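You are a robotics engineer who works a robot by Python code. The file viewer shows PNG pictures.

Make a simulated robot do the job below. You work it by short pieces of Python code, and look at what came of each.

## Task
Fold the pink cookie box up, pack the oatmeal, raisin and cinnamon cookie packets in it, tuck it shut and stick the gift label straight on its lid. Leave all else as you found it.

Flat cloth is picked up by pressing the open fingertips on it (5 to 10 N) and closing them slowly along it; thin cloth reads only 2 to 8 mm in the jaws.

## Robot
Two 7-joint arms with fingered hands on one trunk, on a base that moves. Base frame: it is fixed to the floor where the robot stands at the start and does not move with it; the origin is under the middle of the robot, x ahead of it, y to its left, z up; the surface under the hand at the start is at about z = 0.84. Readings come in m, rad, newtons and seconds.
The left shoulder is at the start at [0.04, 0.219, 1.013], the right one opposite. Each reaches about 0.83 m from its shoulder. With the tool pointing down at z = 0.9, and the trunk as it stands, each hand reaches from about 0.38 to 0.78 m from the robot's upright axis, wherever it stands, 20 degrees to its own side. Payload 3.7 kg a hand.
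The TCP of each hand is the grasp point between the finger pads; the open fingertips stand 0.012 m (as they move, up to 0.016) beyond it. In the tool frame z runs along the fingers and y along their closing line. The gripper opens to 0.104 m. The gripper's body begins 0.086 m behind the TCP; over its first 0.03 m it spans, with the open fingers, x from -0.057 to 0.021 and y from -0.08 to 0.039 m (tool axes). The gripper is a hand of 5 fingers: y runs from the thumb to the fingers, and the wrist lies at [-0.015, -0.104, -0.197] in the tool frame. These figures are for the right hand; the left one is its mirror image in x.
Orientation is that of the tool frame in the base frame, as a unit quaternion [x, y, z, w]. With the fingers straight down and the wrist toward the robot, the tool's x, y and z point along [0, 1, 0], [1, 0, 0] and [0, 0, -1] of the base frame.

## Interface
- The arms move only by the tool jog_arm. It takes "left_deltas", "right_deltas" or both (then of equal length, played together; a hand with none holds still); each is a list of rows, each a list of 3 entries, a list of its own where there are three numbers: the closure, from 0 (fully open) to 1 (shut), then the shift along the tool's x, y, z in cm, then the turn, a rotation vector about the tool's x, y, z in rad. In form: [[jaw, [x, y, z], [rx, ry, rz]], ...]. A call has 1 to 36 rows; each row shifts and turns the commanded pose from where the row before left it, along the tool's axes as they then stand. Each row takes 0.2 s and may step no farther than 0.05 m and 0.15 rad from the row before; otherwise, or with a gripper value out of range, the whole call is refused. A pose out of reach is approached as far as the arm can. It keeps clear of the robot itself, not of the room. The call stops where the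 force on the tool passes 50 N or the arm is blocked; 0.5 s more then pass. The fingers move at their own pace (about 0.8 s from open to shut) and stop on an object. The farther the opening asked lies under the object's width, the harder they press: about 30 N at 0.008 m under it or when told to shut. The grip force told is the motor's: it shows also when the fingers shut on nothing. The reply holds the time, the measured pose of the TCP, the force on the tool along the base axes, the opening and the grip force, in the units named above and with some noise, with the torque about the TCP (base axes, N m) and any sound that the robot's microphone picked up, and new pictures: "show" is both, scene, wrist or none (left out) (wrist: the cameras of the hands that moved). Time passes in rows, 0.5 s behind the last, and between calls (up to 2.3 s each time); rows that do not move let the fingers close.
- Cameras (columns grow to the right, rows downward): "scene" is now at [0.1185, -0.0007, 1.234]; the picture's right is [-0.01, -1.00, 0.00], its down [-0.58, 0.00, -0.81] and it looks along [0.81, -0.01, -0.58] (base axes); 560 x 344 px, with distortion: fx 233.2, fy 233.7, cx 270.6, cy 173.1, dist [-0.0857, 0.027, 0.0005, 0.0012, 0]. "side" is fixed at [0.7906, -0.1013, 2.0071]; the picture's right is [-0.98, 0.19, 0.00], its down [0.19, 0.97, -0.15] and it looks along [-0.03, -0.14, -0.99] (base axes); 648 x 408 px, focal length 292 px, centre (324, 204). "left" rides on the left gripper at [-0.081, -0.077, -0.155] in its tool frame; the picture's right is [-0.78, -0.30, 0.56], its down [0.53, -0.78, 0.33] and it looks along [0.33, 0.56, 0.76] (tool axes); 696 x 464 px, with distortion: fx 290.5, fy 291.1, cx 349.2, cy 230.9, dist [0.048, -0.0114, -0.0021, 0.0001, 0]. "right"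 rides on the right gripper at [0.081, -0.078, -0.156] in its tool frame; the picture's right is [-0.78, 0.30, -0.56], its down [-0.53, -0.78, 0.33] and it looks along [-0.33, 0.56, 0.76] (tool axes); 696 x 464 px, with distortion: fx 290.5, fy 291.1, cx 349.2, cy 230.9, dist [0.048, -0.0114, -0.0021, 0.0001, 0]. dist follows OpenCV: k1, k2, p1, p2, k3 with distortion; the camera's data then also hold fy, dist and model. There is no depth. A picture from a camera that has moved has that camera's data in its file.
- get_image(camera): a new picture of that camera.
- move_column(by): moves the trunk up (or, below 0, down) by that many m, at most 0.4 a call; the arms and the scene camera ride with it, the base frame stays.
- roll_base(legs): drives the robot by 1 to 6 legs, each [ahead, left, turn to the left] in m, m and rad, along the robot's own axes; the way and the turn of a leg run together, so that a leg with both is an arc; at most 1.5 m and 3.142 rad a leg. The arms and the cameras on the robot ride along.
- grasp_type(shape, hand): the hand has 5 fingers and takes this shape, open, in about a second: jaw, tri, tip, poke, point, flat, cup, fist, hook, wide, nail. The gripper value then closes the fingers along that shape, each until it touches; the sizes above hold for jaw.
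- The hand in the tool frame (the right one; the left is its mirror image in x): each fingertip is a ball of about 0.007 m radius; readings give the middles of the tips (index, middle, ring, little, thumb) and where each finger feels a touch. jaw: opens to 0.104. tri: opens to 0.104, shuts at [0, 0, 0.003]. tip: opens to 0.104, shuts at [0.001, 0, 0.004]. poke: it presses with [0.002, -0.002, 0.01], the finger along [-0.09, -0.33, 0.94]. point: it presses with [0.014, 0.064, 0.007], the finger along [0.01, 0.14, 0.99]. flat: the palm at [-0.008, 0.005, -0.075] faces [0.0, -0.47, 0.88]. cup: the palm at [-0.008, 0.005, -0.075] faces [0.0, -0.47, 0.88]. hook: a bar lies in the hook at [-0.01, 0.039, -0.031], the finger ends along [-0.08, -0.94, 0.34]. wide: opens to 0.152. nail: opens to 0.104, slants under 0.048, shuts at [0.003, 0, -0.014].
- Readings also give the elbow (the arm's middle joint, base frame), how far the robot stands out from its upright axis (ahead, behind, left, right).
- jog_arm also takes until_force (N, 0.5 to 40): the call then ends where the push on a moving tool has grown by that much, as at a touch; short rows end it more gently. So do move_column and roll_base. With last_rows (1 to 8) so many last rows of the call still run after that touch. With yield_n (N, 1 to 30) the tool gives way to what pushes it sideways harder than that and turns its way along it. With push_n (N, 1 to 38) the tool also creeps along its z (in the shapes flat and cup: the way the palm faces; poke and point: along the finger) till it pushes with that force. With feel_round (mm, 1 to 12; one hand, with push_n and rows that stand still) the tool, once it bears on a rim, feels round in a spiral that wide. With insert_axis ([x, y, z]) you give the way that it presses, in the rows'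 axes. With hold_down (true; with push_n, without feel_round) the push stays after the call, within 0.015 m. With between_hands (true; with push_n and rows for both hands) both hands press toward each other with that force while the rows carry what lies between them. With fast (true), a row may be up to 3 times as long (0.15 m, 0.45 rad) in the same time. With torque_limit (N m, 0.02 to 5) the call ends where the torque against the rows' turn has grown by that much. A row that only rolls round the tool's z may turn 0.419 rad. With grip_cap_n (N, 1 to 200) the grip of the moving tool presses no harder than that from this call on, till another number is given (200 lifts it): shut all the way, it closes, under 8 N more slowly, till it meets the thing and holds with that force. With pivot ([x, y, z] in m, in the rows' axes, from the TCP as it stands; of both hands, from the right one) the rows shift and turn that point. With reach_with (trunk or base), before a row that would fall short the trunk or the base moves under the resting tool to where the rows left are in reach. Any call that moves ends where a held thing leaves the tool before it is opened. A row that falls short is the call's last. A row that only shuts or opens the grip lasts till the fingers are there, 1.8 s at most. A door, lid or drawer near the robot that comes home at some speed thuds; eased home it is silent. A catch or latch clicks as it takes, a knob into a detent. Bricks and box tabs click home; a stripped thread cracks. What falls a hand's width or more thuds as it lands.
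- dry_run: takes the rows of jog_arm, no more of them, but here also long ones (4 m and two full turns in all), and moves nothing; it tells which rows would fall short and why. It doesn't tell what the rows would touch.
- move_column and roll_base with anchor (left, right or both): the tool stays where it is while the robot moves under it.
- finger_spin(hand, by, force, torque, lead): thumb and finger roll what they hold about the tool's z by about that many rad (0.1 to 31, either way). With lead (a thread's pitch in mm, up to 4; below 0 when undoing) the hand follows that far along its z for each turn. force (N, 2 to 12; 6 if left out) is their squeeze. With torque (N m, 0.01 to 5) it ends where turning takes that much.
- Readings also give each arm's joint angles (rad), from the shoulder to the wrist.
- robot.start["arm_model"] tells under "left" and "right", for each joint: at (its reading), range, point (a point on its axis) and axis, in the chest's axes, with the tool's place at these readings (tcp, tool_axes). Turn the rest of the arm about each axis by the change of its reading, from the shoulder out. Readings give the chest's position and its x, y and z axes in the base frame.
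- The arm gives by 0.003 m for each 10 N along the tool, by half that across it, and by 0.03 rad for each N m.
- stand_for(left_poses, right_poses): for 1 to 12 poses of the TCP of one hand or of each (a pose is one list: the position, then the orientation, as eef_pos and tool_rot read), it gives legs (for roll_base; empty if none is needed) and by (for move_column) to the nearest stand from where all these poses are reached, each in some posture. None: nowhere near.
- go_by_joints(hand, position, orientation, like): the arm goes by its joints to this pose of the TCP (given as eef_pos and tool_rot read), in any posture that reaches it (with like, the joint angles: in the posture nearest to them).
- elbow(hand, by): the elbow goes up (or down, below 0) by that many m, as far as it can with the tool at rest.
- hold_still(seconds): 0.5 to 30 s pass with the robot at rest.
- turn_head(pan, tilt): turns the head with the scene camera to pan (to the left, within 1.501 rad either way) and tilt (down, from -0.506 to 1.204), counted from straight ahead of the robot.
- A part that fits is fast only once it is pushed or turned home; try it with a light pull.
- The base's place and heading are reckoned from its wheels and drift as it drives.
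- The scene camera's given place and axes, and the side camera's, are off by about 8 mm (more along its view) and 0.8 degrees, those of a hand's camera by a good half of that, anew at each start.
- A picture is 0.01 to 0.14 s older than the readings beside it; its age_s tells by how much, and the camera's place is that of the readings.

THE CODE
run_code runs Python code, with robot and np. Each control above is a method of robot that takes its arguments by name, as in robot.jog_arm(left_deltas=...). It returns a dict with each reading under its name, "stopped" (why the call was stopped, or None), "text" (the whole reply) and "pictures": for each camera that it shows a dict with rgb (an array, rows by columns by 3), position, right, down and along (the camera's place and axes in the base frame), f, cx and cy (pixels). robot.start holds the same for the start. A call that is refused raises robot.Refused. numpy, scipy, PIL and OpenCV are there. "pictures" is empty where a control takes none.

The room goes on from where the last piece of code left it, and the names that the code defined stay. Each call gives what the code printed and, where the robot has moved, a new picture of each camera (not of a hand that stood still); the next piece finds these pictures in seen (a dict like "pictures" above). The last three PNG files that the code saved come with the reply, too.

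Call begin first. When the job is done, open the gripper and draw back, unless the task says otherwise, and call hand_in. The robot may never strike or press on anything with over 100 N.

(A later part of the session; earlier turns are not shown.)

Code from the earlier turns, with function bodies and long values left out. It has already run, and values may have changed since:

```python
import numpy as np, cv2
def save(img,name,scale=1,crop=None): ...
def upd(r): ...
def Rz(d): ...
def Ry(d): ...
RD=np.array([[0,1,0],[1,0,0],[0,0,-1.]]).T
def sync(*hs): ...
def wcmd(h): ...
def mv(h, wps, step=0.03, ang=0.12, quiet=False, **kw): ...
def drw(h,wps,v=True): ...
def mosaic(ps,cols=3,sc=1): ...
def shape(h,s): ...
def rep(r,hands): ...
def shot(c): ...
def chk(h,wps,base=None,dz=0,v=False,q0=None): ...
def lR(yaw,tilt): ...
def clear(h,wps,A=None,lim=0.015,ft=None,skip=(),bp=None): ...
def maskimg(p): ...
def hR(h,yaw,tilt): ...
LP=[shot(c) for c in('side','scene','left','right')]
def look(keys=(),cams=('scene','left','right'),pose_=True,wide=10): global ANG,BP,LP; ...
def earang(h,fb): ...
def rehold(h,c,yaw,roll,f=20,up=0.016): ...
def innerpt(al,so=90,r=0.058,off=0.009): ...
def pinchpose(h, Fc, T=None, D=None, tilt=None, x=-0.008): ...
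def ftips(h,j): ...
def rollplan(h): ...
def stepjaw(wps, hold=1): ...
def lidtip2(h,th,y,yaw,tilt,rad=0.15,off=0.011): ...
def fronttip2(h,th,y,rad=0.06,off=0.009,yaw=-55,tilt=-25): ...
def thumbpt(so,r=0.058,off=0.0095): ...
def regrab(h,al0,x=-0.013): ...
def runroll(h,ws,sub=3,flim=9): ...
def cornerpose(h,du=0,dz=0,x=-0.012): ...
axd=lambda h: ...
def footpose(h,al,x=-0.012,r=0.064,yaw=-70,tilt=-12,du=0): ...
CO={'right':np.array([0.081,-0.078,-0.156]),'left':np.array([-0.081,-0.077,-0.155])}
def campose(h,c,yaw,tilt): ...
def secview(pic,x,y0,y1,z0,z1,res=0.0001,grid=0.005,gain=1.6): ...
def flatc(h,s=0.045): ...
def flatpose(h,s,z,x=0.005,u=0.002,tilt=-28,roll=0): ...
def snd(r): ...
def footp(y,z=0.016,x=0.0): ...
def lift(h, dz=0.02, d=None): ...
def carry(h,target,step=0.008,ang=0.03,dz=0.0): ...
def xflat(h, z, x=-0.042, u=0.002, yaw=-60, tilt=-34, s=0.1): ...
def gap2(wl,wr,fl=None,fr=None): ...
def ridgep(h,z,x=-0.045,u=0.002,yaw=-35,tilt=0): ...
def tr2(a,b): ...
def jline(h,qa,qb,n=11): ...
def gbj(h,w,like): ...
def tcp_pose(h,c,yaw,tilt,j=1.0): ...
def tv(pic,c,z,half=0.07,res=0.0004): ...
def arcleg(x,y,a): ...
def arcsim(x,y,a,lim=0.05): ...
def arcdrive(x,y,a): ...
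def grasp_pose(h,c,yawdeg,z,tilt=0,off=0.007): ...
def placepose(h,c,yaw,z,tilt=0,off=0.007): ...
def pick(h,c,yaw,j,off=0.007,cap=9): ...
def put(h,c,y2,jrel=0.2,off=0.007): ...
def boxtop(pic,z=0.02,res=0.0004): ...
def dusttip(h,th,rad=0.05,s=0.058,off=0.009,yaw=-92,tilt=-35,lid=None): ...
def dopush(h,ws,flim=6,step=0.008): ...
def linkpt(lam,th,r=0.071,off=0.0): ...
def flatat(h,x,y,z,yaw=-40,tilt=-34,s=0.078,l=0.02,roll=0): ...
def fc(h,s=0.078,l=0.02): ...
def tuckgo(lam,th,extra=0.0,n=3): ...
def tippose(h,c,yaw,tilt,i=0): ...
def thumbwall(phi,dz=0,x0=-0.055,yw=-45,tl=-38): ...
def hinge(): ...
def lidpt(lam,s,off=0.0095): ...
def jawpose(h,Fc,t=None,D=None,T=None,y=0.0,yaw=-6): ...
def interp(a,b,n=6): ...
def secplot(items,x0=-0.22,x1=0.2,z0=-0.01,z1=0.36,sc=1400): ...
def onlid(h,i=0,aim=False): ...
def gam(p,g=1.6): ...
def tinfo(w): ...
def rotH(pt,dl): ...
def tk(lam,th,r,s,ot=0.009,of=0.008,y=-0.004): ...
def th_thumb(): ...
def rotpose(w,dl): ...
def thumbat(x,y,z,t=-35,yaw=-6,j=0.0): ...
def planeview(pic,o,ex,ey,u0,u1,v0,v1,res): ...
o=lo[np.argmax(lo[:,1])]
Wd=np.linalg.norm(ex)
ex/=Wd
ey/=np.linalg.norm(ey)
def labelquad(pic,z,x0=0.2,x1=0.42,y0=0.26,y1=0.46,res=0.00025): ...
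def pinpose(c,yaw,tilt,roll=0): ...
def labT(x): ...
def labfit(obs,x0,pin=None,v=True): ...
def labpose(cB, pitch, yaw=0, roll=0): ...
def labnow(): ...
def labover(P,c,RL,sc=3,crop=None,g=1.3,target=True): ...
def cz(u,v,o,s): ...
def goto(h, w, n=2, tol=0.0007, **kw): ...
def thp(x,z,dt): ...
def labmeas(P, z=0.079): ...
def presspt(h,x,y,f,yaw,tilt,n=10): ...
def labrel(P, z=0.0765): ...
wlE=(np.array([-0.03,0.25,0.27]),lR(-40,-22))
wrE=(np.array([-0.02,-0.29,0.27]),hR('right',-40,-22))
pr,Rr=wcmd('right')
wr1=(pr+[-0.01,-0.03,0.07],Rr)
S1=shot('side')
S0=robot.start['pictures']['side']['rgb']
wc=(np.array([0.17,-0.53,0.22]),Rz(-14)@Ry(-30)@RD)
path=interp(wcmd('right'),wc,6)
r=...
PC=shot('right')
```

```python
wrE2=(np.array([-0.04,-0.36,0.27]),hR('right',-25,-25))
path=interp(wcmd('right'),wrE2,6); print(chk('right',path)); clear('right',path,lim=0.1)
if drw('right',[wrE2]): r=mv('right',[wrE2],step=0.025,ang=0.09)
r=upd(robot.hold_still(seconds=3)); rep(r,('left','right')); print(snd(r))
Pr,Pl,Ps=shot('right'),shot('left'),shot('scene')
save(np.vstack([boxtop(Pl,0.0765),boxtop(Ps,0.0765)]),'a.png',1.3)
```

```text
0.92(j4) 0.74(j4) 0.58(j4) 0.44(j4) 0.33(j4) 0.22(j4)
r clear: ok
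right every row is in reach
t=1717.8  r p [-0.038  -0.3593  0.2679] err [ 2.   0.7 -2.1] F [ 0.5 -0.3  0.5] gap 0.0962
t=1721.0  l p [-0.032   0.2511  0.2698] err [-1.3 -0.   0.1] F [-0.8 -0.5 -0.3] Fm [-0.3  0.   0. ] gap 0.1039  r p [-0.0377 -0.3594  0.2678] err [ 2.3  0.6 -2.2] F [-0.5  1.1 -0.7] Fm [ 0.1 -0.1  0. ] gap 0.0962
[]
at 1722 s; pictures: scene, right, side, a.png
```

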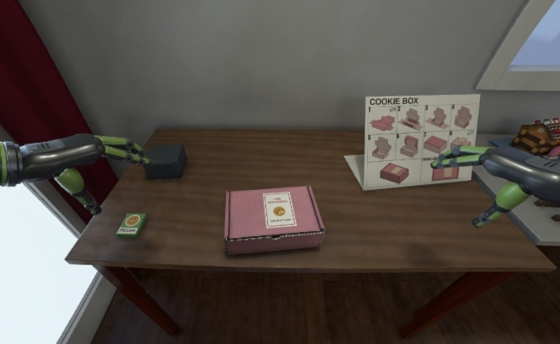

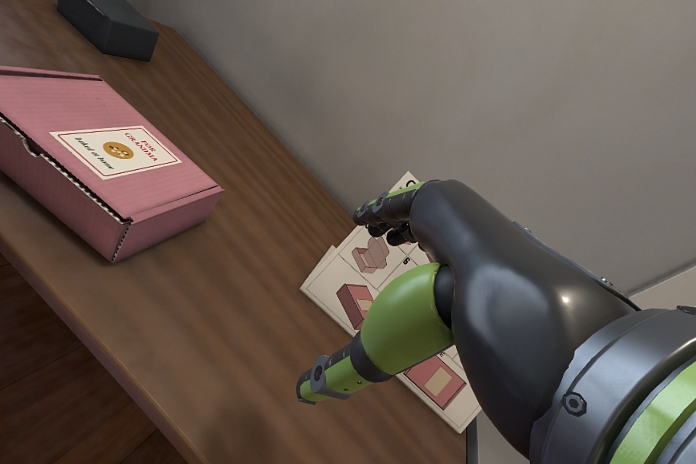

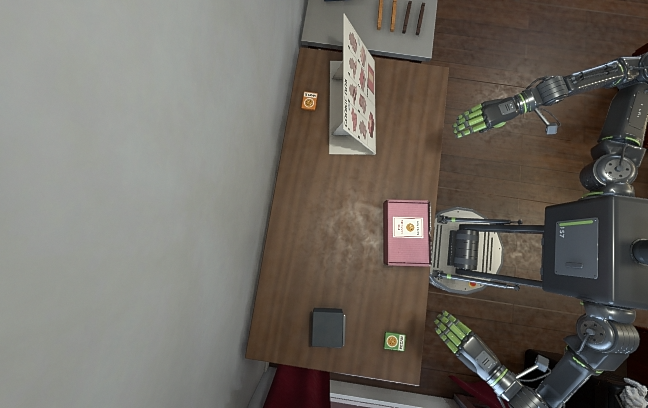

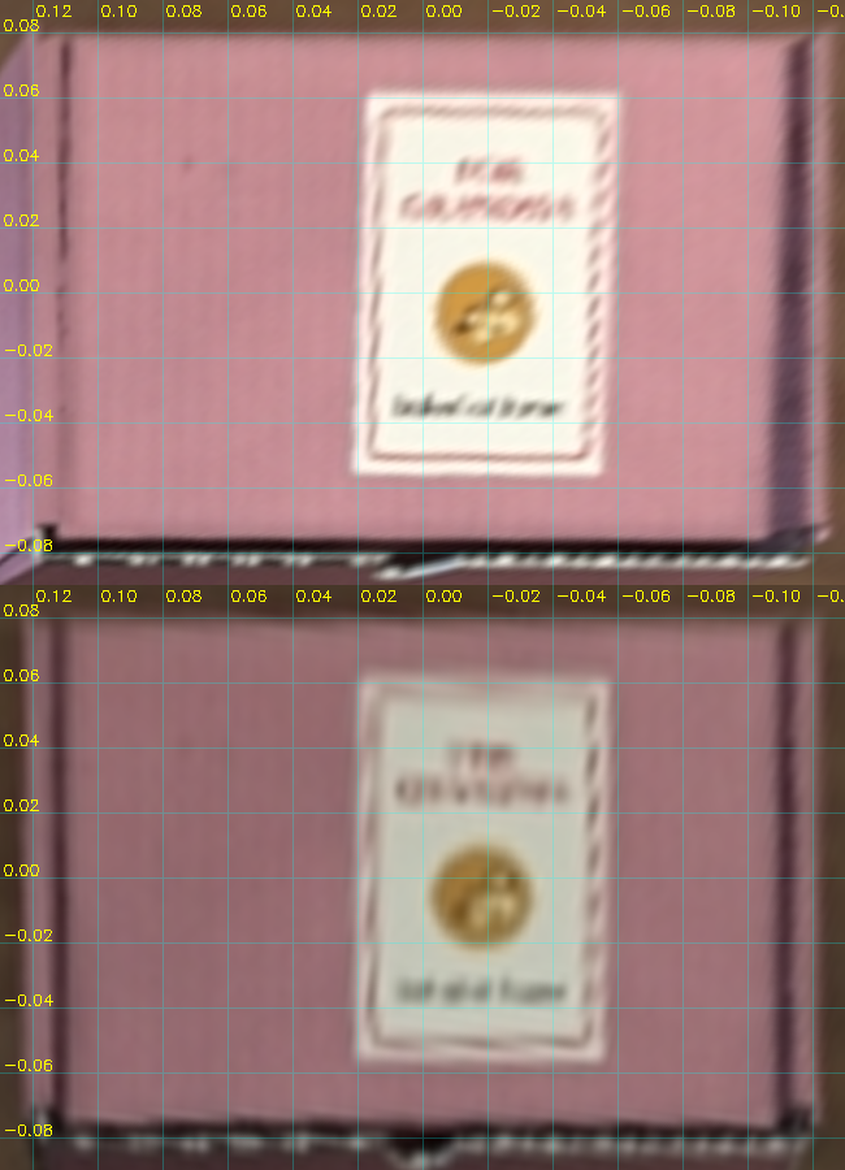

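Request:
hand_in()

```text
Handed in.
```

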